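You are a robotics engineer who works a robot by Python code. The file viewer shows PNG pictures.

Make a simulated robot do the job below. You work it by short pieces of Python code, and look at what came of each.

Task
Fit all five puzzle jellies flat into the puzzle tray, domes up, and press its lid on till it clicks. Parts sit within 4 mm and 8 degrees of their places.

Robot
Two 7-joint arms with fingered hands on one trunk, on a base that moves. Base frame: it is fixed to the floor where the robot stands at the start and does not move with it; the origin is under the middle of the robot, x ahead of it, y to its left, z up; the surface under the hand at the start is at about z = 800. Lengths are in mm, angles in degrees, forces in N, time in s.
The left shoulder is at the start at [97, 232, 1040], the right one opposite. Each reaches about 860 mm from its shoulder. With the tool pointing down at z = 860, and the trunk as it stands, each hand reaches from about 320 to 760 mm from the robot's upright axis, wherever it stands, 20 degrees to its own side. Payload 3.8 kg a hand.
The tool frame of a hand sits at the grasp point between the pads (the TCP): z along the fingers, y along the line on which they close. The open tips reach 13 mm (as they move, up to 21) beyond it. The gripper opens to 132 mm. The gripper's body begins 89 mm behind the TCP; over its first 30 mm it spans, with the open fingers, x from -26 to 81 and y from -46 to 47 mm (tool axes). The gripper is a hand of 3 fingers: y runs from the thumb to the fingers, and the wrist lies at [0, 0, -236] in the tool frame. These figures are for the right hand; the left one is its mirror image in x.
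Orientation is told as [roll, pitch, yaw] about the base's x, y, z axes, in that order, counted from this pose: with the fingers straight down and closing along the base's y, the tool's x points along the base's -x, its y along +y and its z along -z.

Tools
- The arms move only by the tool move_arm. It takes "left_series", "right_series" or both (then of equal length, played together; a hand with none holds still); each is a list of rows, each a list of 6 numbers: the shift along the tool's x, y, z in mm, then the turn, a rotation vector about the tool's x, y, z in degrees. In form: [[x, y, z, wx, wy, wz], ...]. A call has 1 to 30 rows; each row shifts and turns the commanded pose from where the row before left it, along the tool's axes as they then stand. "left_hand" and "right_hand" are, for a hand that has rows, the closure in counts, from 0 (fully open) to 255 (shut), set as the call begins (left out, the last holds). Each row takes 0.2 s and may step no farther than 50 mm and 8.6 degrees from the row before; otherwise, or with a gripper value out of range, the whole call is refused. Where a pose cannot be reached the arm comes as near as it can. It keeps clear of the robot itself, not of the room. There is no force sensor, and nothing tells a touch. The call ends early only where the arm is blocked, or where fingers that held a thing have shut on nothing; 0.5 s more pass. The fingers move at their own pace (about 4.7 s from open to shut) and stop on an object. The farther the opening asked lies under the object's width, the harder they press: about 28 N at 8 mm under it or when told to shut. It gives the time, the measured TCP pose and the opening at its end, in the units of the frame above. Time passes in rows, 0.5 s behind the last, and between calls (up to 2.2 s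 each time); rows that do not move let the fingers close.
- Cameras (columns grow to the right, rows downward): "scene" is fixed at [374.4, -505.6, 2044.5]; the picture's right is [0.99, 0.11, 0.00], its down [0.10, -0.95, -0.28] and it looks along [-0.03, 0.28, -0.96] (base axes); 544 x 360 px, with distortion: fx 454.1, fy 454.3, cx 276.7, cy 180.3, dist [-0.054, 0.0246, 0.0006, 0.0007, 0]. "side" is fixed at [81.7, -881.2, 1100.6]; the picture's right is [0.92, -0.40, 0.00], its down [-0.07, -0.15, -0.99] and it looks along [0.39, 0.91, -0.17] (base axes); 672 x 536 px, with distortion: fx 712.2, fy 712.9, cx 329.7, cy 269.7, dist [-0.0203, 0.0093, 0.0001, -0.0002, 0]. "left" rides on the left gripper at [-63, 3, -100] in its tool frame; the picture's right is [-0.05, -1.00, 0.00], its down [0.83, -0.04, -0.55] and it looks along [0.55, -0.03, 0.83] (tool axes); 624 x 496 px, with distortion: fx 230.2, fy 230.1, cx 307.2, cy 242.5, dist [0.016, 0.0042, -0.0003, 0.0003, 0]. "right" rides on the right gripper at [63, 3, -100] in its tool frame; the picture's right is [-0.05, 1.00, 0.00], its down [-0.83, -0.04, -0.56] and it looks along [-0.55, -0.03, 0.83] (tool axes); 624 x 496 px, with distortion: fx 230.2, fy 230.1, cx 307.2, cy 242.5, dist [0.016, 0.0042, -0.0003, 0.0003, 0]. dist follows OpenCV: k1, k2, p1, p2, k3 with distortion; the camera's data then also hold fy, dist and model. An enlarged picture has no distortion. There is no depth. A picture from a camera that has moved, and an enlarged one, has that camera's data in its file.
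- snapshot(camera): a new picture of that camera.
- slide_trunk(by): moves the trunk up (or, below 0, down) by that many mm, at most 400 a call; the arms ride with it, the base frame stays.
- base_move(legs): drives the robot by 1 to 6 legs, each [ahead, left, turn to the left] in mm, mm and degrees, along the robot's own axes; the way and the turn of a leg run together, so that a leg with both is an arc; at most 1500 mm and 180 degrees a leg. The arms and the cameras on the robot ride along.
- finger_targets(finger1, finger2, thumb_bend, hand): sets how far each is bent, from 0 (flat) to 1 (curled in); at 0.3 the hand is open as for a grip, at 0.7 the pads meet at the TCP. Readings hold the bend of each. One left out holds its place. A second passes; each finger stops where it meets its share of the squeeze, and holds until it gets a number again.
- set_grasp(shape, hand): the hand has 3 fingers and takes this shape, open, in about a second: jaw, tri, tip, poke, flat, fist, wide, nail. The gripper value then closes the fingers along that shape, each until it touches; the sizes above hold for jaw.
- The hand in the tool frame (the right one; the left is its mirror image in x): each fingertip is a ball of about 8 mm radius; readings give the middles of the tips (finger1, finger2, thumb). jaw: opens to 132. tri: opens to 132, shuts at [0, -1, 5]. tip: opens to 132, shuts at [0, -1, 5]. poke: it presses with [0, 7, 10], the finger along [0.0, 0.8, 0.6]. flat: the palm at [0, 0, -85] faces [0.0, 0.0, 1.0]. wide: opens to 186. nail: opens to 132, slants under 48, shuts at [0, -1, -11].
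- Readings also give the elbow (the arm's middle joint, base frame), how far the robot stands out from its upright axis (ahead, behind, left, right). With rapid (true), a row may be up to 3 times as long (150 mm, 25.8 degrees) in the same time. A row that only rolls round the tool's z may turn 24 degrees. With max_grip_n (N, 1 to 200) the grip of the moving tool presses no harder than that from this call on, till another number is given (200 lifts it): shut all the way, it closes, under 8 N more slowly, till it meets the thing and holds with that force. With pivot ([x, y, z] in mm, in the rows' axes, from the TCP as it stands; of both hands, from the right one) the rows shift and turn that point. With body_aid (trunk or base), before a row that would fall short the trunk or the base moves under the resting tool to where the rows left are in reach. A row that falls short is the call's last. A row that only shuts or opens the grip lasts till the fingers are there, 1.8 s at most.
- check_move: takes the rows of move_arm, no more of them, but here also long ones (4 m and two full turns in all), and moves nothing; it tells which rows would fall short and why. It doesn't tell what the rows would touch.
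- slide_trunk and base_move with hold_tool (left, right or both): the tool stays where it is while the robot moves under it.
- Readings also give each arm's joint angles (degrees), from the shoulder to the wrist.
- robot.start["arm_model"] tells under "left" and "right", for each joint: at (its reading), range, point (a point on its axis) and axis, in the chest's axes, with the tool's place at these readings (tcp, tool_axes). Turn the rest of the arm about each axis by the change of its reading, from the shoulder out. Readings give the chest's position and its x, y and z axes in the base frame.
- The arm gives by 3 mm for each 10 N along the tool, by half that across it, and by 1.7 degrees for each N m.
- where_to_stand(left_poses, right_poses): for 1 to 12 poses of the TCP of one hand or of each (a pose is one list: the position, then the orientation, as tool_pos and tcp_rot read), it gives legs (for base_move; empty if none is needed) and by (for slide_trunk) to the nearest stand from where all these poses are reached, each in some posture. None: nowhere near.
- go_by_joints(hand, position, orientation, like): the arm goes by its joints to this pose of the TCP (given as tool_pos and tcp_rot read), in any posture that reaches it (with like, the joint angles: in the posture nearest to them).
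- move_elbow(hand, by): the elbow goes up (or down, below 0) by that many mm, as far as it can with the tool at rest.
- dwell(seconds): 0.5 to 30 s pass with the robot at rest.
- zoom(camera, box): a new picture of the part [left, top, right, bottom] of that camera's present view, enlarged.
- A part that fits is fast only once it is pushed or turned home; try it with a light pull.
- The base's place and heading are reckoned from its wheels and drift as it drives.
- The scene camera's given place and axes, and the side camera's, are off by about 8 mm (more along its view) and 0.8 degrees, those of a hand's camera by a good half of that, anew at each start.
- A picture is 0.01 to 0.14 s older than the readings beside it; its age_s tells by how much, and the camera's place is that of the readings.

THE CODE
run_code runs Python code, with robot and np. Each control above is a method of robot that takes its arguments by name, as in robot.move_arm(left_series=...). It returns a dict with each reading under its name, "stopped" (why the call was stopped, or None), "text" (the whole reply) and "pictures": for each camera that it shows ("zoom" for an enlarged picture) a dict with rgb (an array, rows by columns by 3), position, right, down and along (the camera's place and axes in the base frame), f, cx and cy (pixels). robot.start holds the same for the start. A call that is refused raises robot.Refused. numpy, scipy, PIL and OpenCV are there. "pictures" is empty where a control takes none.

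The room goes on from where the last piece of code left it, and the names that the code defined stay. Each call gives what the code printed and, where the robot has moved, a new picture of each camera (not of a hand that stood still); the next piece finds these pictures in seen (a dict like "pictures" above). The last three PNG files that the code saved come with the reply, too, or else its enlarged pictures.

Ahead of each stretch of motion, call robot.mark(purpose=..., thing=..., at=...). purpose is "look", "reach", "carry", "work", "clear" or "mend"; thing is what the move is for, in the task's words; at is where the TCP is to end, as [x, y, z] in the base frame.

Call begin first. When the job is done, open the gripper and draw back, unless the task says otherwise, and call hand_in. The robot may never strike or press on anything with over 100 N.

Request:
begin()

```text
The code runs in /workdir/runs/start0.
t: 0.0
left_tool_pos: [439.2, -11.2, 1000.4]
left_tcp_rot: [0.0, 0.0, 0.0]
left_opening: 131.9
left_shape: jaw
left_bend: [0.3, 0.3, 0.3]
left_fingertips: [[-11.5, 73.5, 4.4], [12.1, 74.7, 4.9], [0.5, -75.0, 4.1]]
left_joint angles: [142.3, 44.4, -73.6, 94.6, -64.4, 98.8, -5.3]
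left_elbow: [385.6, 278.3, 1176.3]
right_tool_pos: [398.7, -402.7, 1000.6]
right_tcp_rot: [0.0, -0.1, 0.0]
right_opening: 132.0
right_shape: jaw
right_bend: [0.3, 0.3, 0.3]
right_fingertips: [[12.6, 74.3, 4.9], [-11.7, 74.3, 4.7], [0.6, -74.4, 3.9]]
right_joint angles: [43.2, 146.2, -14.7, 106.4, -38.1, 79.0, 100.1]
right_elbow: [104.8, -435.4, 1269.7]
trunk travel left (down, up): [-327.0, 155.0]
robot x, y, heading: [0.4, 0.6, -0.0]
stands out: [527.0, 283.0, 335.0, 508.0]
chest position: [51.3, -0.4, 1026.5]
chest axes: [[0.8587, 0.0, -0.5125], [0.0, 1.0, 0.0], [0.5125, 0.0, 0.8587]]
at 0 s; pictures: scene, right, left, side
```

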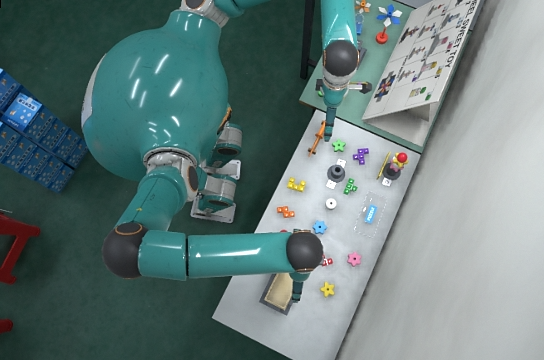

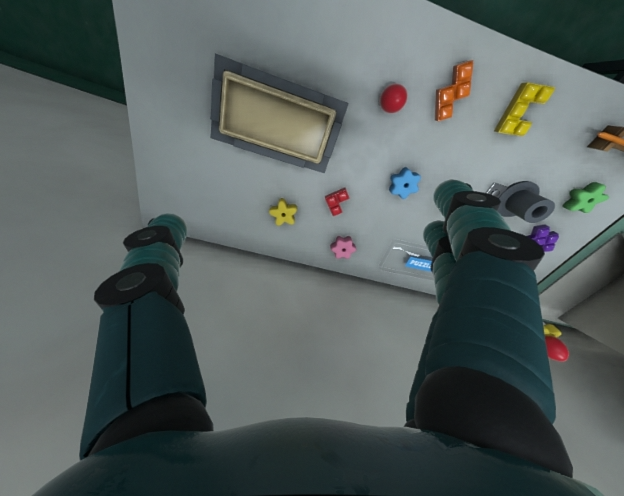

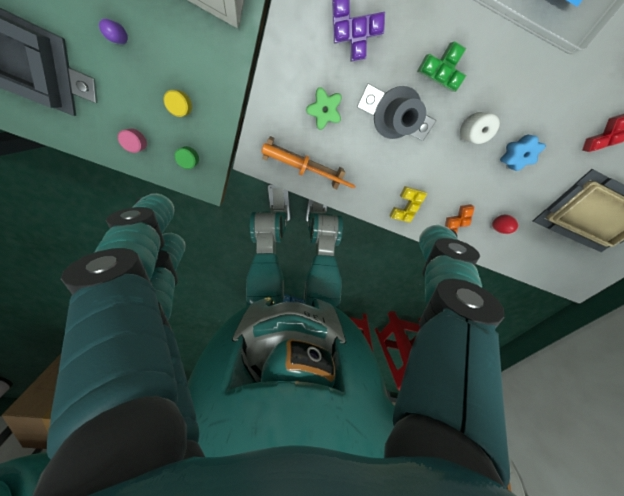

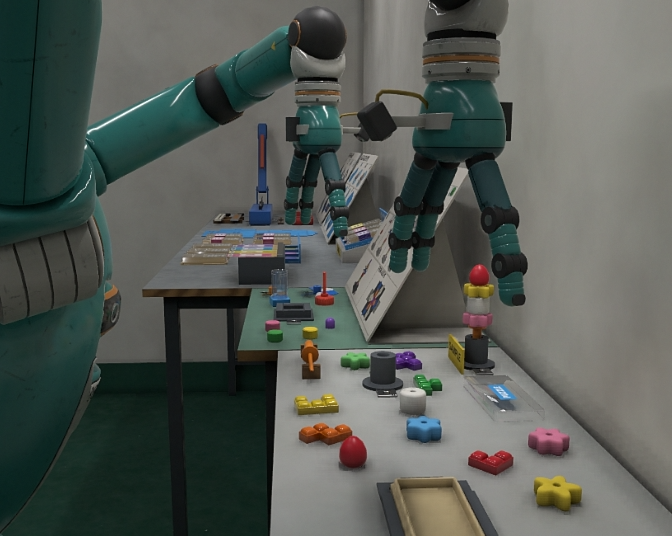

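```python
from PIL import Image
import cv2, json
print(robot.start.keys())
print(robot.start['arm_model'])
for k,v in robot.start['pictures'].items():
    print(k,{a:b for a,b in v.items() if a!='rgb'})
def save(p,name):
    Image.fromarray(np.asarray(p['rgb']).astype(np.uint8)).save(name)
Z={}
def zoom(cam,box,name=None):
    r=robot.zoom(camera=cam,box=box)
    p=r['pictures']['zoom']
    if name:
        Z[name]=p; save(p,name+'.png')
    return p
p=zoom('scene',[250,110,430,320],'s0'); print(p['rgb'].shape,{a:b for a,b in p.items() if a!='rgb'})
p=zoom('right',[190,30,430,270],'r0'); print(p['rgb'].shape,{a:b for a,b in p.items() if a!='rgb'})
p=zoom('side',[270,320,600,536],'d0')
```

```text
dict_keys(['stopped', 'text', 't', 'left_tool_pos', 'left_tcp_rot', 'left_opening', 'left_shape', 'left_bend', 'left_fingertips', 'left_joint angles', 'left_elbow', 'right_tool_pos', 'right_tcp_rot', 'right_opening', 'right_shape', 'right_bend', 'right_fingertips', 'right_joint angles', 'right_elbow', 'trunk travel left (down, up)', 'robot x, y, heading', 'stands out', 'chest position', 'chest axes', 'pictures', 'arm_model'])
{'left': {'at': [142.27, 44.4, -73.56, 94.6, -64.36, 98.81, -5.32], 'range': [[-66.0, 170.0], [-23.0, 147.0], [-147.0, 147.0], [2.0, 144.0], [-164.0, 164.0], [-115.0, 115.0], [-172.0, 172.0]], 'point': [[20.0, 173.9, 0.0], [32.5, 232.1, 34.9], [85.1, 254.3, 113.0], [209.2, 277.3, 302.4], [225.5, 188.1, 343.8], [225.6, -11.0, 380.1], [253.8, -11.1, 332.8]], 'axis': [[0.0, -0.9553, -0.2955], [-0.7909, -0.1808, 0.5846], [-0.5442, -0.229, -0.8071], [0.8378, -0.0972, -0.5373], [-0.0007, 0.9838, -0.1792], [0.8548, 0.0936, 0.5105], [-0.5128, 0.0004, 0.8585]], 'slides': [False, False, False, False, False, False, False], 'tcp': [346.8, -11.1, 177.2], 'tool_axes': [[-0.8585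, -0.0009, -0.5128], [-0.0006, 1.0, -0.0008], [0.5128, -0.0004, -0.8585]]}, 'right': {'at': [43.24, 146.25, -14.68, 106.45, -38.12, 79.0, 100.11], 'range': [[-66.0, 170.0], [-23.0, 147.0], [-147.0, 147.0], [2.0, 144.0], [-164.0, 164.0], [-115.0, 115.0], [-172.0, 172.0]], 'point': [[20.0, -173.9, 0.0], [34.0, -241.3, 5.3], [-7.8, -299.9, 69.9], [-80.3, -436.7, 236.7], [2.8, -437.5, 291.8], [190.4, -402.6, 359.0], [218.7, -402.6, 311.8]], 'axis': [[0.0, -0.9553, 0.2955], [-0.7285, -0.2024, -0.6544], [-0.4316, -0.6062, 0.668], [-0.3299, 0.7953, 0.5086], [0.9274, 0.1724, 0.3319], [-0.1507, 0.9844, -0.0904], [0.5129, -0.0003, -0.8584]], 'slides': [False, False, False, False, False, False, False], 'tcp': [311.7, -402.6, 156.1], 'tool_axes': [[-0.8584, -0.0001, -0.5129], [0.0001, 1.0, -0.0003], [0.5129, -0.0003, -0.8584]]}}
scene {'position': array([ 374.4, -505.6, 2044.5]), 'right': array([0.9944, 0.1057, 0.    ]), 'down': array([ 0.1013, -0.9534, -0.2841]), 'along': array([-0.03  ,  0.2825, -0.9588]), 'f': 454.1, 'cx': 276.7, 'cy': 180.3, 'fy': 454.3, 'dist': array([-0.054 ,  0.0246,  0.0006,  0.0007,  0.    ]), 'model': 'radial', 'age_s': 0.074}
right {'position': array([ 335.8, -400.9, 1101.4]), 'right': array([5.130e-02, 9.987e-01, 4.000e-04]), 'down': array([ 0.8308, -0.0429,  0.5549]), 'along': array([ 0.5541, -0.0281, -0.8319]), 'f': 230.2, 'cx': 307.2, 'cy': 242.5, 'fy': 230.1, 'dist': array([ 0.016 ,  0.0042, -0.0003,  0.0003,  0.    ]), 'model': 'radial', 'age_s': 0.07}
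left {'position': array([ 502.9,   -9. , 1101.5]), 'right': array([ 5.130e-02, -9.987e-01,  8.000e-04]), 'down': array([-0.8314, -0.0422,  0.554 ]), 'along': array([-0.5532, -0.029 , -0.8325]), 'f': 230.2, 'cx': 307.2, 'cy': 242.5, 'fy': 230.1, 'dist': array([ 0.016 ,  0.0042, -0.0003,  0.0003,  0.    ]), 'model': 'radial', 'age_s': 0.07}
side {'position': array([  81.7, -881.2, 1100.6]), 'right': array([ 0.9181, -0.3963,  0.    ]), 'down': array([-0.0669, -0.155 , -0.9856]), 'along': array([ 0.3906,  0.905 , -0.1688]), 'f': 712.2, 'cx': 329.7, 'cy': 269.7, 'fy': 712.9, 'dist': array([-0.0203,  0.0093,  0.0001, -0.0002,  0.    ]), 'model': 'radial', 'age_s': 0.088}
(358, 544, 3) {'position': array([ 374.4, -505.6, 2044.5]), 'right': array([0.9944, 0.1057, 0.    ]), 'down': array([ 0.1013, -0.9534, -0.2841]), 'along': array([-0.03  ,  0.2825, -0.9588]), 'f': 768.8, 'cx': 163.7, 'cy': 119.7, 'age_s': 0.074}
(497, 624, 3) {'position': array([ 335.8, -400.9, 1101.4]), 'right': array([5.130e-02, 9.987e-01, 4.000e-04]), 'down': array([ 0.8308, -0.0429,  0.5549]), 'along': array([ 0.5541, -0.0281, -0.8319]), 'f': 483.4, 'cx': 306.2, 'cy': 438.8, 'age_s': 0.07}
at 0 s; pictures: s0.png, r0.png, d0.png
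```

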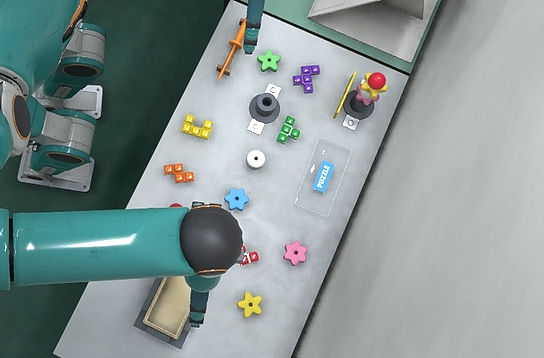

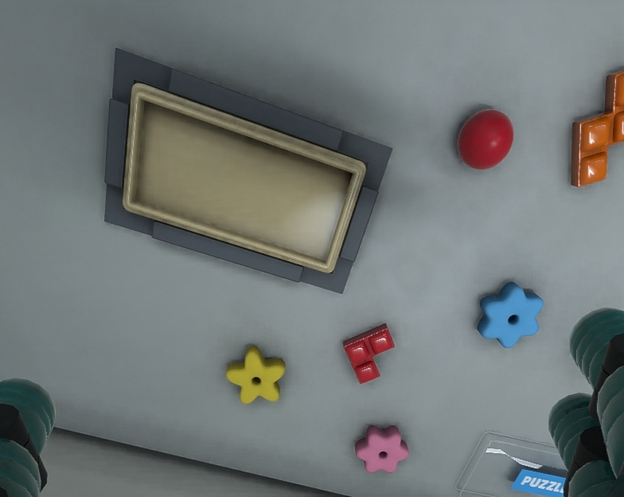

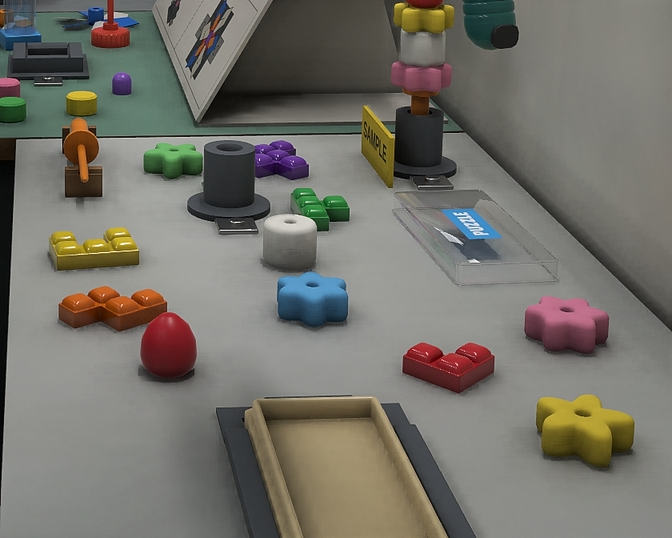

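```python
p=zoom('scene',[320,135,400,205],'s1')
p=zoom('scene',[265,165,335,225],'s2')
p=zoom('scene',[360,0,480,140],'s3')
```

```text
at 0 s; pictures: s1.png, s2.png, s3.png
```

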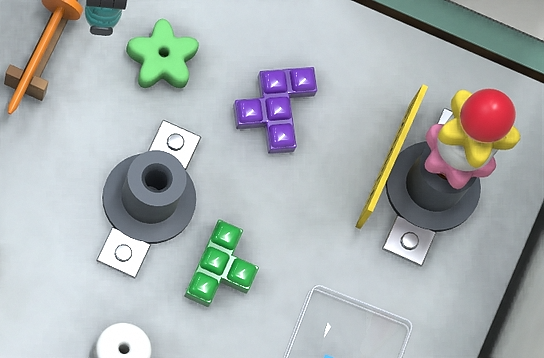

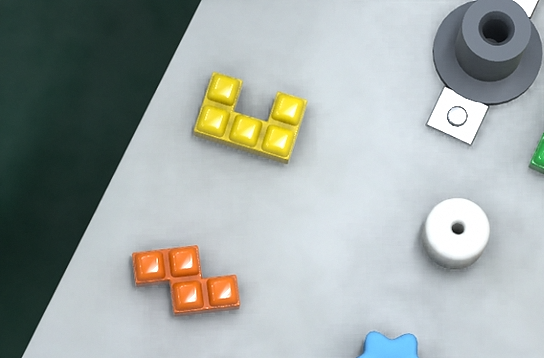

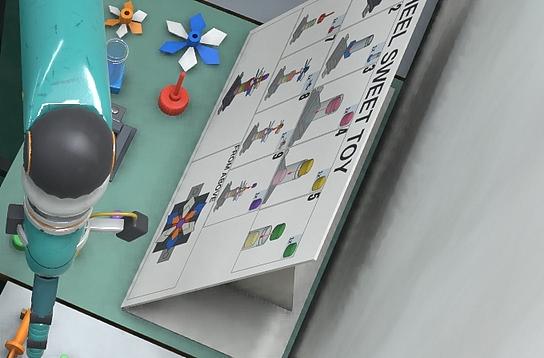

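```python
p=zoom('left',[310,0,490,140],'l1')
p=zoom('right',[420,40,570,160],'r1')
p=zoom('right',[200,45,360,175],'r2')
```

```text
at 0 s; pictures: l1.png, r1.png, r2.png
```

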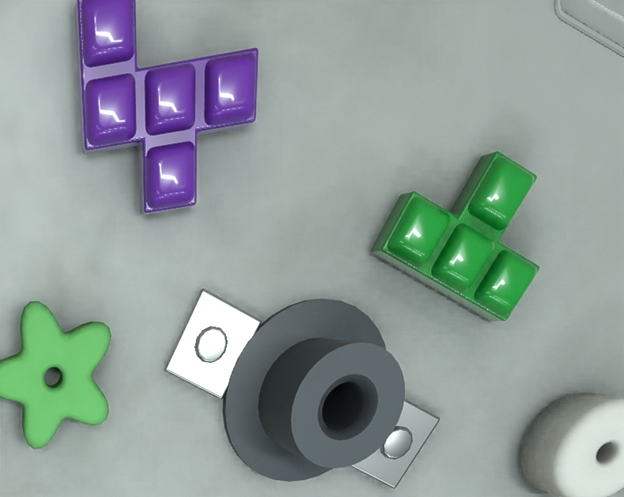

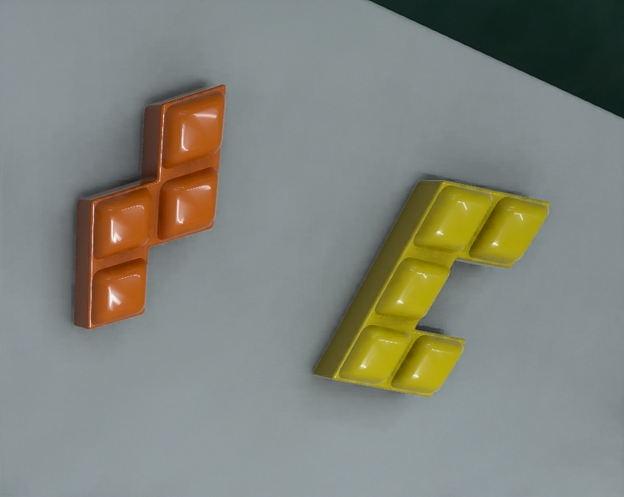

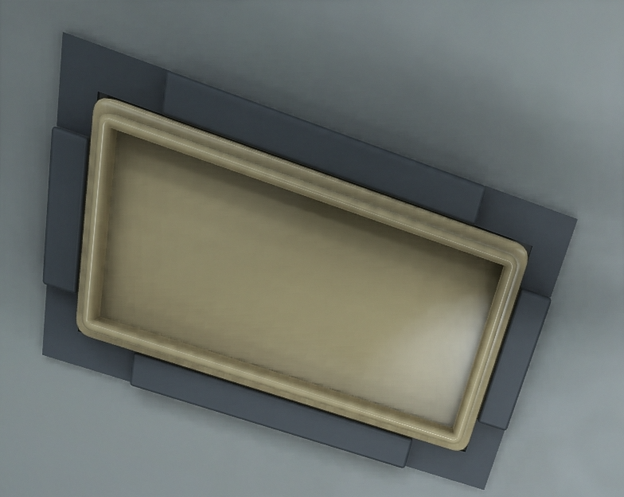

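```python
def proj(p,P):
    P=np.asarray(P,float); d=P-np.asarray(p['position'])
    x=d@np.asarray(p['right']); y=d@np.asarray(p['down']); z=d@np.asarray(p['along'])
    x=x/z; y=y/z
    if 'dist' in p and p['dist'] is not None:
        k1,k2,p1,p2,k3=p['dist']; r2=x*x+y*y
        rad=1+k1*r2+k2*r2*r2+k3*r2**3
        x,y=x*rad+2*p1*x*y+p2*(r2+2*x*x), y*rad+p1*(r2+2*y*y)+2*p2*x*y
    return np.stack([p['f']*x+p['cx'],p.get('fy',p['f'])*y+p['cy']],-1)
def ray(p,uv):
    uv=np.asarray(uv,float).reshape(-1,2)
    K=np.array([[p['f'],0,p['cx']],[0,p.get('fy',p['f']),p['cy']],[0,0,1]])
    D=np.asarray(p['dist'],float) if p.get('dist') is not None else np.zeros(5)
    n=cv2.undistortPoints(uv.reshape(-1,1,2),K,D).reshape(-1,2)
    d=n[:,:1]*np.asarray(p['right'])+n[:,1:]*np.asarray(p['down'])+np.asarray(p['along'])
    return d/np.linalg.norm(d,axis=1,keepdims=True)
def onz(p,uv,z):
    d=ray(p,uv); o=np.asarray(p['position'])
    return (o+d*((z-o[2])/d[:,2:3])).squeeze()
def tri(obs):
    A=np.zeros((3,3));b=np.zeros(3)
    for p,uv in obs:
        d=ray(p,uv)[0];M=np.eye(3)-np.outer(d,d);A+=M;b+=M@np.asarray(p['position'])
    X=np.linalg.solve(A,b)
    return X,[np.linalg.norm(np.cross(X-np.asarray(p['position']),ray(p,uv)[0])).round(1) for p,uv in obs]
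def ortho(p,x0,x1,y0,y1,z,s=3,grid=20):
    xs=np.arange(x0,x1,1/s); ys=np.arange(y1,y0,-1/s)
    X,Y=np.meshgrid(xs,ys); uv=proj(p,np.stack([X,Y,np.full_like(X,z)],-1)).astype(np.float32)
    im=cv2.remap(np.asarray(p['rgb']).astype(np.uint8),uv[...,0],uv[...,1],cv2.INTER_CUBIC)
    if grid:
        ov=im.copy()
        for gx in np.arange(np.ceil(x0/grid)*grid,x1,grid):
            c=int(round((gx-x0)*s)); cv2.line(ov,(c,0),(c,im.shape[0]),(0,255,255),1)
        for gy in np.arange(np.ceil(y0/grid)*grid,y1,grid):
            c=int(round((y1-gy)*s)); cv2.line(ov,(0,c),(im.shape[1],c),(0,255,255),1)
        im=cv2.addWeighted(im,0.75,ov,0.25,0)
        for gx in np.arange(np.ceil(x0/grid)*grid,x1,grid):
            c=int(round((gx-x0)*s)); cv2.putText(im,str(int(gx)),(c+1,10),0,0.35,(255,0,0),1)
        for gy in np.arange(np.ceil(y0/grid)*grid,y1,grid):
            c=int(round((y1-gy)*s)); cv2.putText(im,str(int(gy)),(1,c-2),0,0.35,(255,0,0),1)
    return im
np.set_printoptions(precision=2,suppress=True,linewidth=160)
P0=robot.start['pictures']
Image.fromarray(ortho(Z['s0'],220,760,-560,0,805,s=1.6,grid=50)).save('o1.png')
Image.fromarray(ortho(P0['right'],220,760,-560,0,805,s=1.6,grid=50)).save('o2.png')
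Image.fromarray(ortho(P0['left'],220,760,-560,0,805,s=1.6,grid=50)).save('o3.png')
print('blue hole',tri([(Z['s0'],(236.5,198.5)),(Z['r0'],(513,319)),(Z['d0'],(312,284)),(P0['left'],(524,153))]))
print('pink hole',tri([(Z['s0'],(295.5,252)),(Z['r0'],(383,454)),(Z['d0'],(567,307))]))
print('yellow hole',tri([(Z['s0'],(250,304)),(Z['r0'],(256,381)),(Z['d0'],(583,412))]))
```

```text
blue hole (array([ 455.28, -268.37,  812.29]), [np.float64(13.2), np.float64(11.9), np.float64(4.1), np.float64(4.9)])
pink hole (array([ 559.  , -344.39,  809.96]), [np.float64(10.5), np.float64(13.8), np.float64(6.0)])
yellow hole (array([ 491.37, -433.4 ,  811.56]), [np.float64(12.2), np.float64(13.0), np.float64(3.0)])
at 0 s; pictures: o1.png, o2.png, o3.png
```

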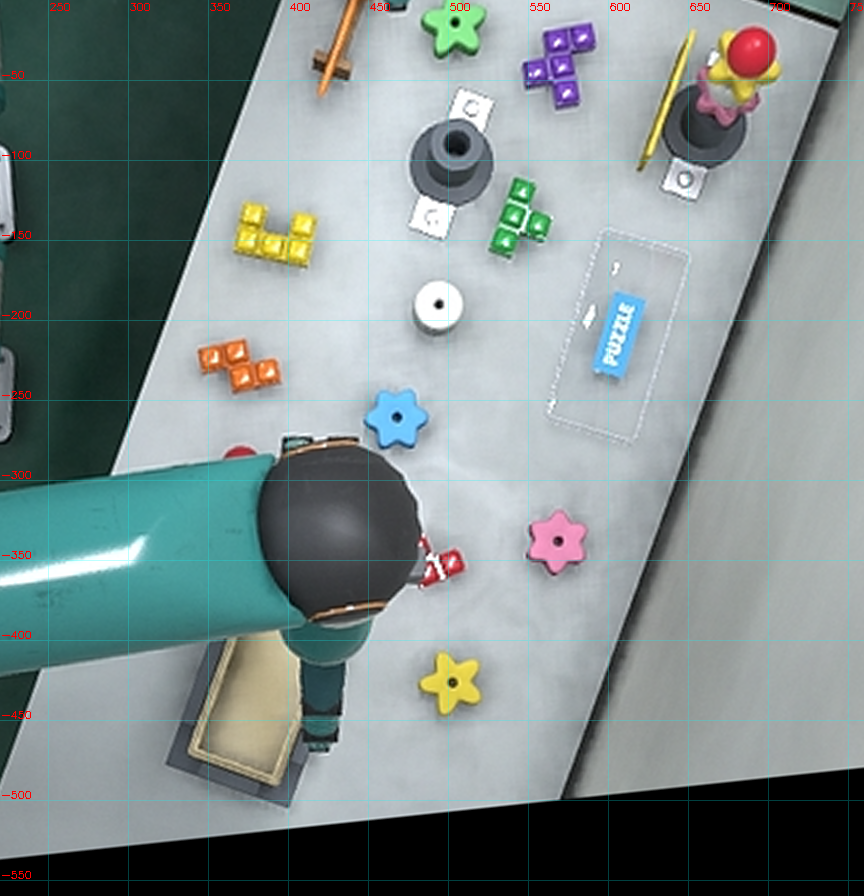

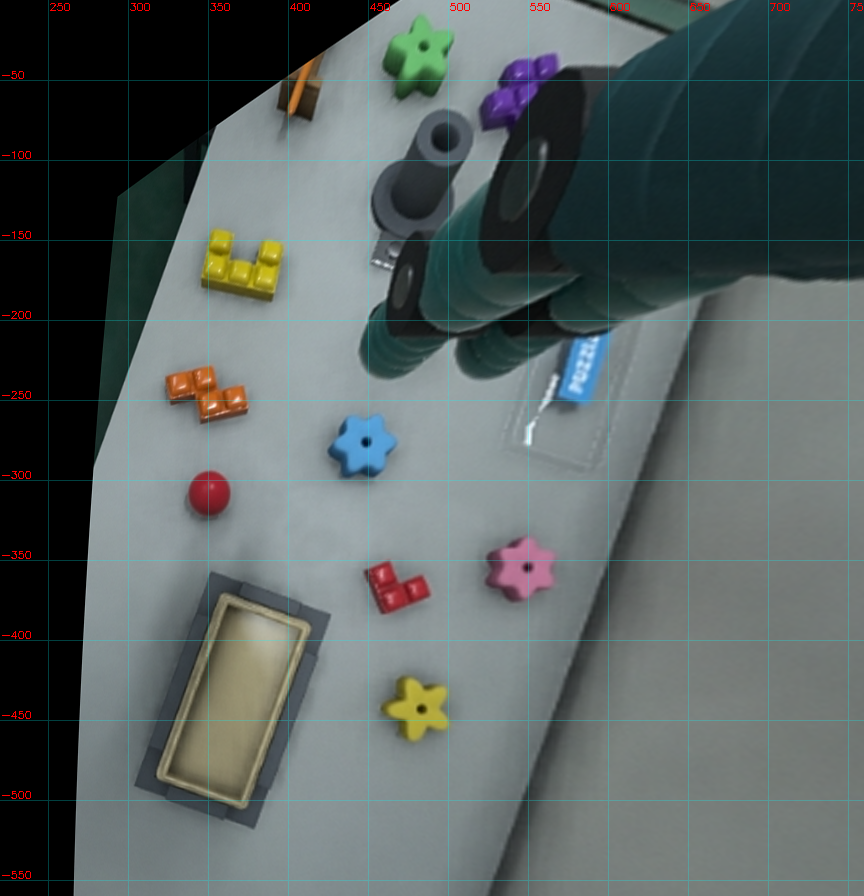

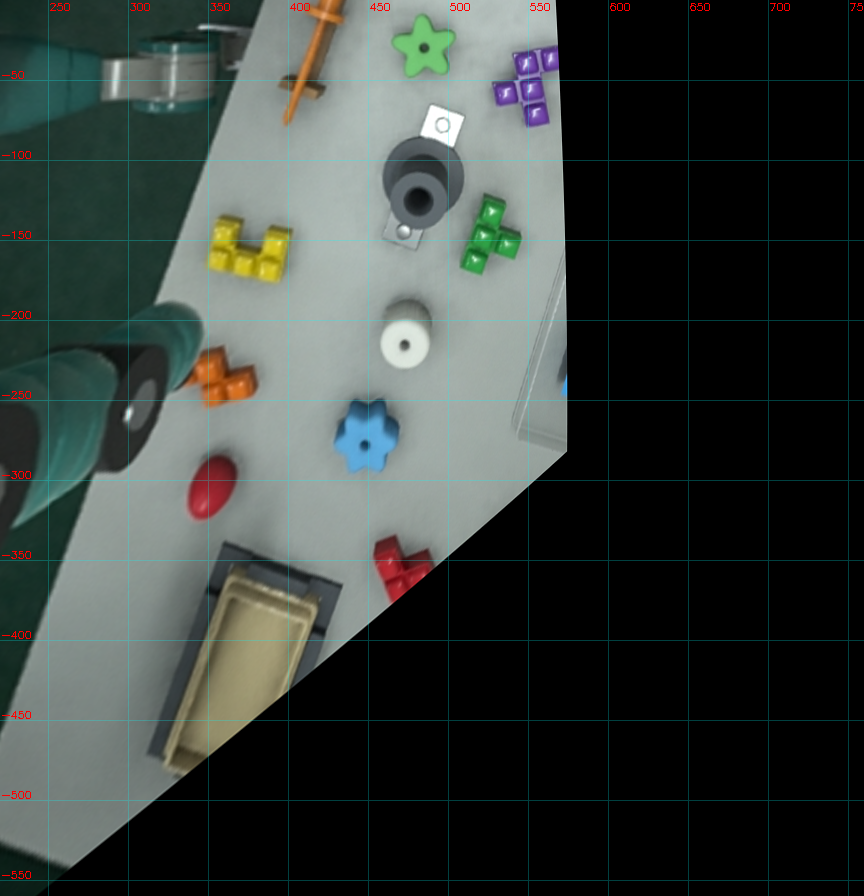

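```python
p=zoom('side',[370,440,500,536],'d1')
p=zoom('side',[445,350,557,440],'d2')
p=zoom('side',[280,380,392,470],'d3')
```

```text
at 0 s; pictures: d1.png, d2.png, d3.png
```

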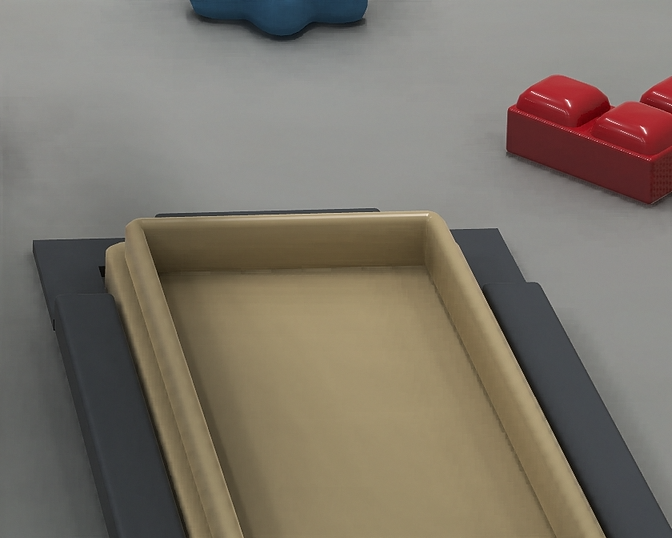

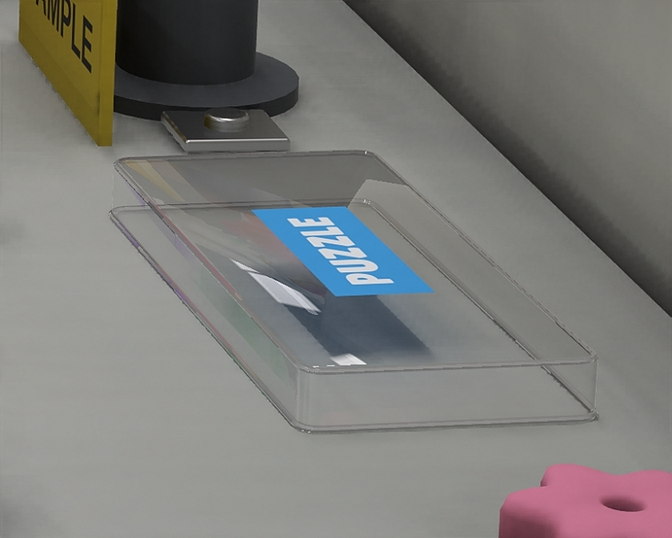

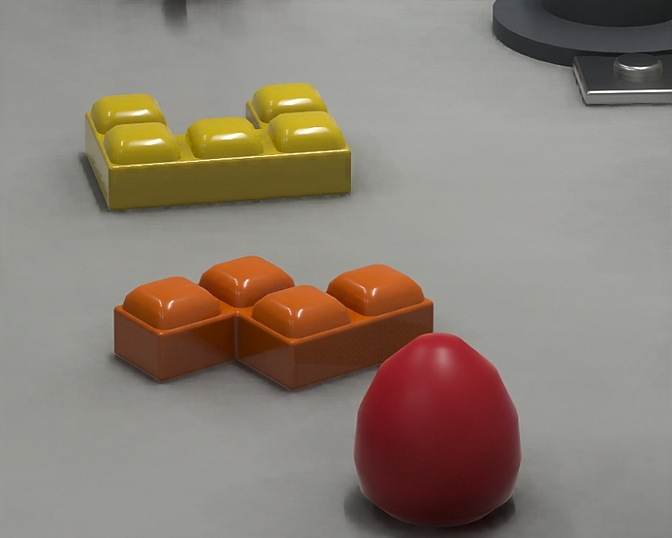

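```python
p=zoom('side',[370,180,540,316],'d4')
p=zoom('side',[335,330,447,420],'d5')
p=zoom('side',[465,420,590,520],'d6')
```

```text
at 0 s; pictures: d4.png, d5.png, d6.png
```

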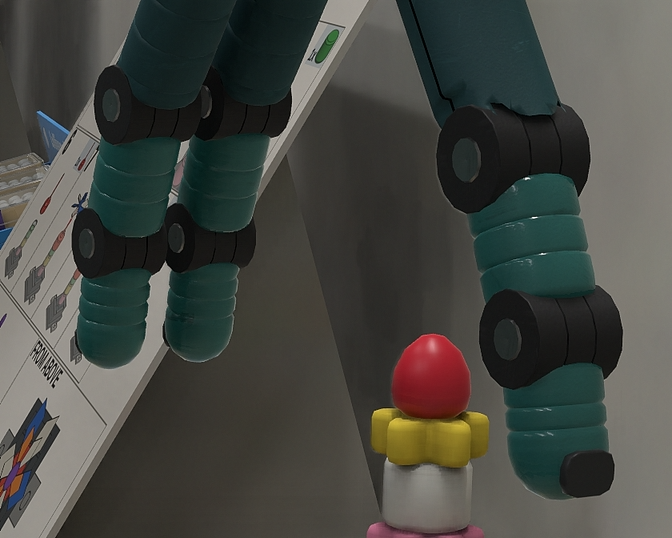

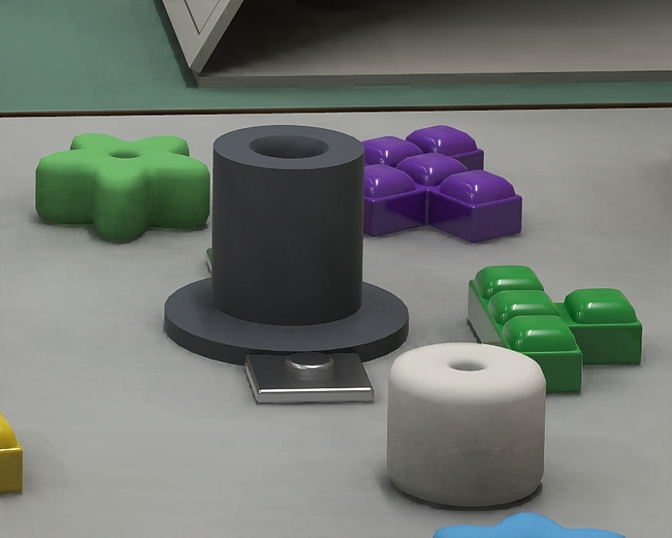

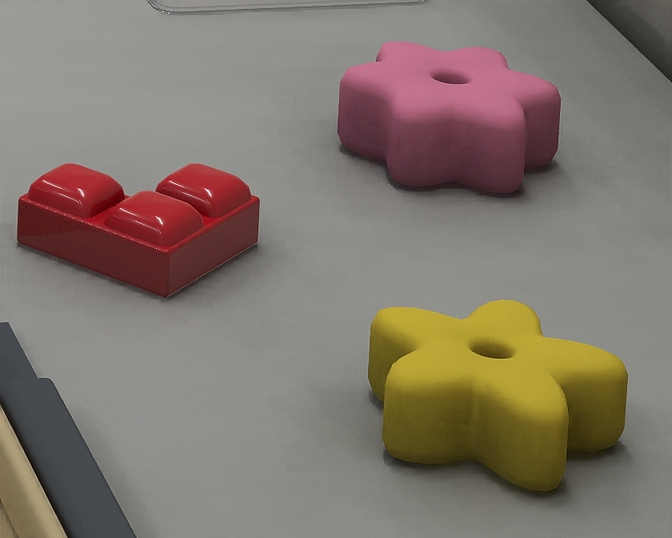

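```python
PC={'F':[(0,0),(0,1),(1,1),(-1,0),(0,-1)],'T':[(0,0),(0,1),(0,-1),(1,0)],'U':[(0,0),(-1,0),(1,0),(-1,1),(1,1)],'Z':[(0,0),(-1,1),(0,1),(1,0)],'L':[(0,0),(0,1),(1,0)]}
def rotc(c,k):
    for _ in range(k%4): c=[(-y,x) for x,y in c]
    return c
W,H=3,7
sols=[]
def solve(free,left,acc):
    if not free: sols.append(dict(acc)); return
    t=min(free)
    for n in left:
        for k in range(4 if n!='Z' else 2):
            c=rotc(PC[n],k)
            for a in c:
                o=(t[0]-a[0],t[1]-a[1]); s={(x+o[0],y+o[1]) for x,y in c}
                if s<=free: solve(free-s,[m for m in left if m!=n],acc+[(n,(k,o,s))])
solve({(x,y) for x in range(W) for y in range(H)},list(PC),[])
for s in sols:
    for y in range(H-1,-1,-1):
        print(''.join(next(n for n in s if (x,y) in s[n][2]) for x in range(W)))
    print({n:v[:2] for n,v in s.items()});print()
p=zoom('right',[260,170,380,270],'r3')
p=zoom('scene',[340,185,405,245],'s4')
p=zoom('left',[380,160,484,243],'l2')
```

```text
UUU
UFU
FFF
ZZF
TZZ
TTL
TLL
{'T': (0, (0, 1)), 'Z': (0, (1, 2)), 'F': (3, (1, 4)), 'U': (2, (1, 6)), 'L': (1, (2, 0))}

LLT
LTT
ZZT
FZZ
FFF
UFU
UUU
{'U': (0, (1, 0)), 'F': (1, (1, 2)), 'Z': (0, (1, 3)), 'L': (3, (0, 6)), 'T': (2, (2, 5))}
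at 0 s; pictures: r3.png, s4.png, l2.png
```

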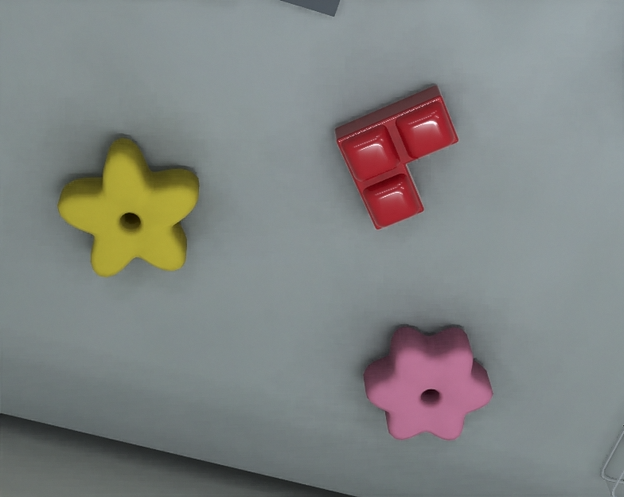

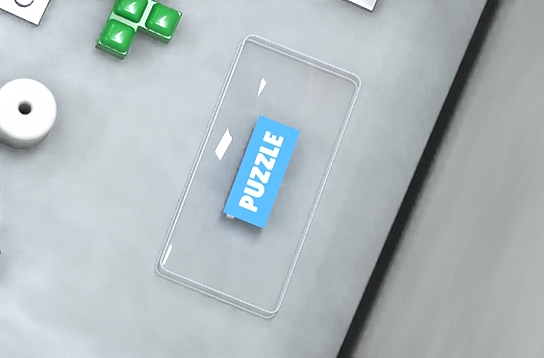

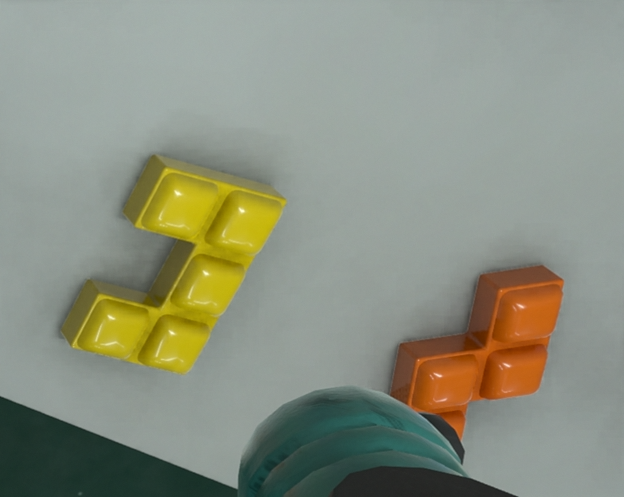

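```python
from scipy.spatial.transform import Rotation as Rot
from scipy.optimize import least_squares
from scipy import ndimage as ndi
R0=np.diag([-1.,1,-1])
def Rtool(rpy): return Rot.from_euler('xyz',rpy,degrees=True).as_matrix()@R0
def camR(p): 
    M=np.stack([p['right'],p['down'],p['along']],1); u,s,vt=np.linalg.svd(M); return u@vt
def corr(p,c):
    # c: shift in camera axes (3), rotvec in camera axes (deg)
    R=camR(p); q=dict(p); q['position']=np.asarray(p['position'])+R@c[:3]
    R2=R@Rot.from_rotvec(np.radians(c[3:6])).as_matrix()
    q['right'],q['down'],q['along']=R2.T
    return q
HUE={'F':(128,146),'T':(55,75),'U':(22,34),'Z':(5,15),'L':(172,184)}
def outline(p,name,seed,step=3,smin=110,hue=None):
    im=np.asarray(p['rgb']).astype(np.uint8); b=cv2.GaussianBlur(im,(0,0),0.8)
    hsv=cv2.cvtColor(b,cv2.COLOR_RGB2HSV).astype(int); lo,hi=hue or HUE[name]
    m=(((hsv[...,0]-lo)%180)<=hi-lo)&(hsv[...,1]>smin)&(hsv[...,2]>25)
    m=ndi.binary_closing(m,iterations=2); m=ndi.binary_fill_holes(m); m=ndi.binary_opening(m,iterations=1)
    lab,n=ndi.label(m)
    if n==0: return np.zeros((0,2))
    if seed is None: k=1+np.argmax(np.bincount(lab.ravel())[1:])
    else:
        yy,xx=np.nonzero(lab); j=np.argmin((xx-seed[0])**2+(yy-seed[1])**2); k=lab[yy[j],xx[j]]
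    m=lab==k
    f=im.astype(float); ch=f-f.mean(2,keepdims=True); d=ch[m].mean(0); d/=np.linalg.norm(d); C=ndi.gaussian_filter(ch@d,0.7)
    cs=max(cv2.findContours(m.astype(np.uint8),cv2.RETR_EXTERNAL,cv2.CHAIN_APPROX_NONE)[0],key=len)[:,0].astype(float)
    sm=ndi.gaussian_filter1d(cs,2,axis=0,mode='wrap'); t=np.roll(sm,-1,0)-np.roll(sm,1,0); t/=np.linalg.norm(t,axis=1,keepdims=True)+1e-9
    nn=np.stack([-t[:,1],t[:,0]],1)
    if ndi.map_coordinates(m.astype(float),(sm+3*nn).T[::-1],order=1).mean()>0.5: nn=-nn
    out=[]; s=np.arange(-3,4.01,0.25)
    for q,n_ in zip(sm[::step],nn[::step]):
        if q[0]<5 or q[1]<5 or q[0]>im.shape[1]-6 or q[1]>im.shape[0]-6: continue
        v=ndi.map_coordinates(C,(q+s[:,None]*n_).T[::-1],order=1); g=np.clip(-np.diff(v),0,None)**2
        if g.sum()<1: continue
        out.append(q+n_*((g*(s[:-1]+.125)).sum()/g.sum()))
    return np.array(out)
BARS={'F':[(0,0,-1,1),(0,1,1,1),(-1,0,0,0)],'T':[(0,0,-1,1),(0,1,0,0)],'U':[(-1,1,0,0),(-1,-1,0,1),(1,1,0,1)],'Z':[(-1,0,1,1),(0,1,0,0),(0,0,0,1)],'L':[(0,0,0,1),(0,1,0,0)]}
# dims: pitch, gap, base height, dome half width, dome height, dome exponent
DIM=np.array([16,0.6,9.5,6.5,5,0.7])
_ph=np.linspace(0,2*np.pi,24,endpoint=False)+np.pi/24; _th=np.radians([0,12,25,40,55,70,85])
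def sp(v,e): return np.sign(v)*np.abs(v)**e
def parts(name,D):
    c,g,h,a,dh,e=D; r=(c-g)/2; out=[]
    for x0,x1,y0,y1 in BARS[name]:
        out.append(np.array([[x,y,z] for x in(x0*c-r,x1*c+r) for y in(y0*c-r,y1*c+r) for z in(0,h)]))
    dome=np.array([[a*np.cos(t)**e*sp(np.cos(_ph),.45),a*np.cos(t)**e*sp(np.sin(_ph),.45),h+dh*np.sin(t)**e+0*_ph] for t in _th]).transpose(0,2,1).reshape(-1,3)
    for x,y in PC[name]: out.append(dome+[x*c,y*c,0])
    return out
def hull(uv):
    return uv[cv2.convexHull(uv.astype(np.float32),returnPoints=False)[:,0]]
def sdist(pts,H):
    e=np.roll(H,-1,0)-H; n=np.stack([e[:,1],-e[:,0]],1); n/=np.linalg.norm(n,axis=1,keepdims=True)+1e-12
    return (pts@n.T-(H*n).sum(1)).max(1)
def Rz(a): 
    a=np.radians(a); return np.array([[np.cos(a),-np.sin(a),0],[np.sin(a),np.cos(a),0],[0,0,1]])
def silres(p,pts,prt,R,t):
    d=np.min([sdist(pts,hull(proj(p,q@R.T+t))) for q in prt],0)
    return d*((t-p['position'])@p['along'])/p['f']   # mm
def draw(p,prt,R,t,im=None,col=(0,255,255),k=1):
    if im is None: im=cv2.resize(np.asarray(p['rgb']).astype(np.uint8),None,fx=k,fy=k,interpolation=cv2.INTER_CUBIC)
    for q in prt:
        Hh=(hull(proj(p,q@R.T+t))+.5)*k-.5; cv2.polylines(im,[np.round(Hh*16).astype(np.int32)],True,col,1,cv2.LINE_AA,4)
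    return im
OBS=[]
for cam,pic,n,seed in [('scene','s1','F',(278,108)),('scene','s1','T',(215,262)),('scene','s2','U',(245,130)),('scene','s2','Z',(186,280)),
  ('side','d3','U',(220,170)),('side','d3','Z',(280,340)),('side','d5','F',(460,200)),('side','d5','T',(540,320)),('side','d6','L',(150,240)),
  ('right','r1','U',(410,290)),('right','r1','Z',(150,210)),('right','r3','L',(380,150)),('left','l1','F',(170,100)),('left','l1','T',(460,255)),('left','l2','U',(205,280)),('left','l2','Z',(515,340))]:
    OBS.append(dict(cam=cam,pic=pic,n=n,pts=outline(Z[pic],n,seed)))
def montage(ims,cols=2):
    h=max(i.shape[0] for i in ims); w=max(i.shape[1] for i in ims); rows=-(-len(ims)//cols)
    M=np.zeros((rows*h,cols*w,3),np.uint8)
    for k,i in enumerate(ims): M[k//cols*h:k//cols*h+i.shape[0],k%cols*w:k%cols*w+i.shape[1]]=i
    return M
ims={}
for o in OBS:
    im=ims.setdefault(o['pic'],np.asarray(Z[o['pic']]['rgb']).astype(np.uint8).copy())
    for q in o['pts']: cv2.circle(im,tuple(np.round(q).astype(int)),1,(0,255,255),-1)
Image.fromarray(montage(list(ims.values()),3)).save('m.png')
```

```text
at 0 s; pictures: none, as the robot has not moved
```

View /workdir/runs/start0/m.png

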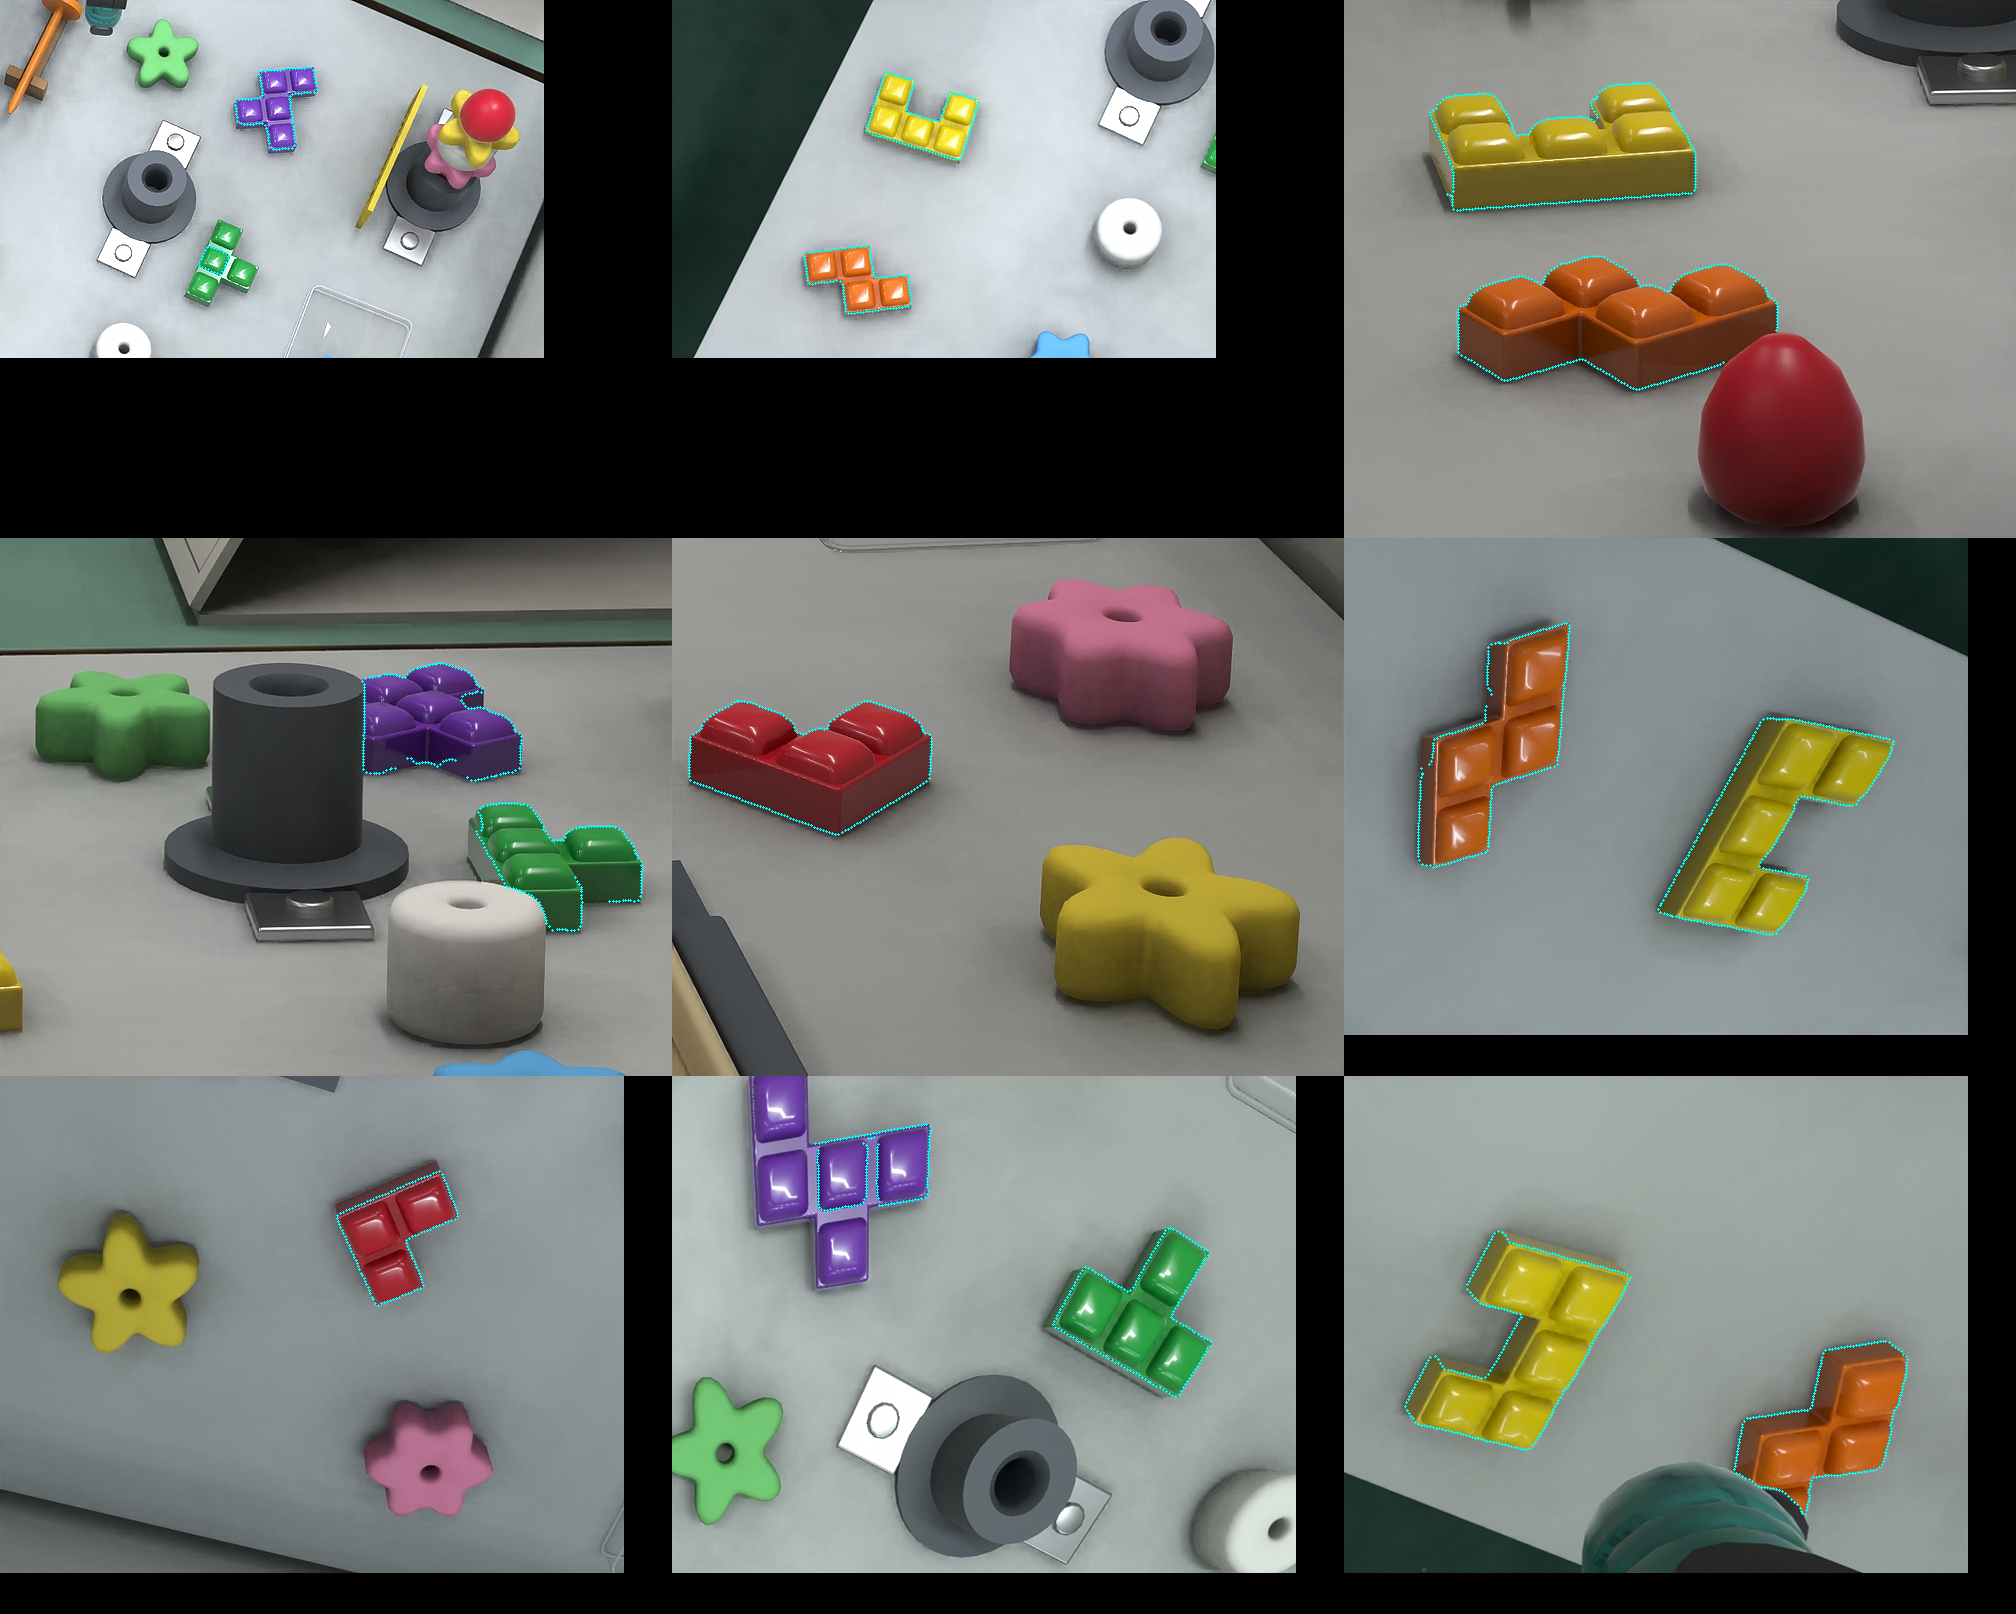

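```python
SEEDS=[('scene','s1','F',(278,108)),('scene','s1','T',(215,262)),('scene','s2','U',(245,130)),('scene','s2','Z',(186,280)),
  ('side','d3','U',(220,170)),('side','d3','Z',(280,340)),('side','d5','F',(460,200)),('side','d5','T',(540,320)),('side','d6','L',(150,240)),
  ('right','r1','U',(410,290)),('right','r1','Z',(150,210)),('right','r3','L',(380,150)),('left','l1','F',(170,100)),('left','l1','T',(460,255)),('left','l2','U',(205,280)),('left','l2','Z',(515,340))]
HUE['L']=(170,183);HUE['Z']=(4,17);HUE['U']=(22,38)
OBS=[dict(cam=c,pic=pic,n=n,pts=outline(Z[pic],n,seed,smin=50)) for c,pic,n,seed in SEEDS]
SZ={'scene':(544,360),'side':(672,536),'left':(624,496),'right':(624,496)}
def zoomat(cam,uv,k,name):
    w,h=SZ[cam]; bw,bh=w/k,h/k
    l=float(np.clip(uv[0]-bw/2,0,w-bw)); t=float(np.clip(uv[1]-bh/2,0,h-bh))
    p=zoom(cam,[l,t,l+bw,t+bh],None); p['cam']=cam; Z[name]=p; return p
S=robot.start
def tipsW(S,h): return np.array(S[h+'_fingertips'])@Rtool(S[h+'_tcp_rot']).T+np.array(S[h+'_tool_pos'])
ims=[]
for cam,h,idx,k in [('side','right',[0,1],6),('side','right',[2],6),('side','left',[0,1,2],6),('right','right',[0,1],5),('right','right',[2],6),('left','left',[0,1],5),('left','left',[2],6),('scene','right',[2],6),('scene','left',[2],6)]:
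    T=tipsW(S,h)[idx]; nm=f't_{cam}_{h}_{idx[0]}'
    p=zoomat(cam,proj(P0[cam],T.mean(0)),k,nm)
    im=np.asarray(p['rgb']).astype(np.uint8).copy()
    for t in T:
        uv=proj(p,t); r=8*p['f']/((t-p['position'])@p['along']); cv2.circle(im,tuple(np.round(uv).astype(int)),int(r),(255,0,0),1)
    ims.append(im)
Image.fromarray(montage(ims,3)).save('m.png')
r=robot.snapshot(camera='right'); print(r['text'])
```

```text
taken
at 0 s; pictures: none, as the robot has not moved
```

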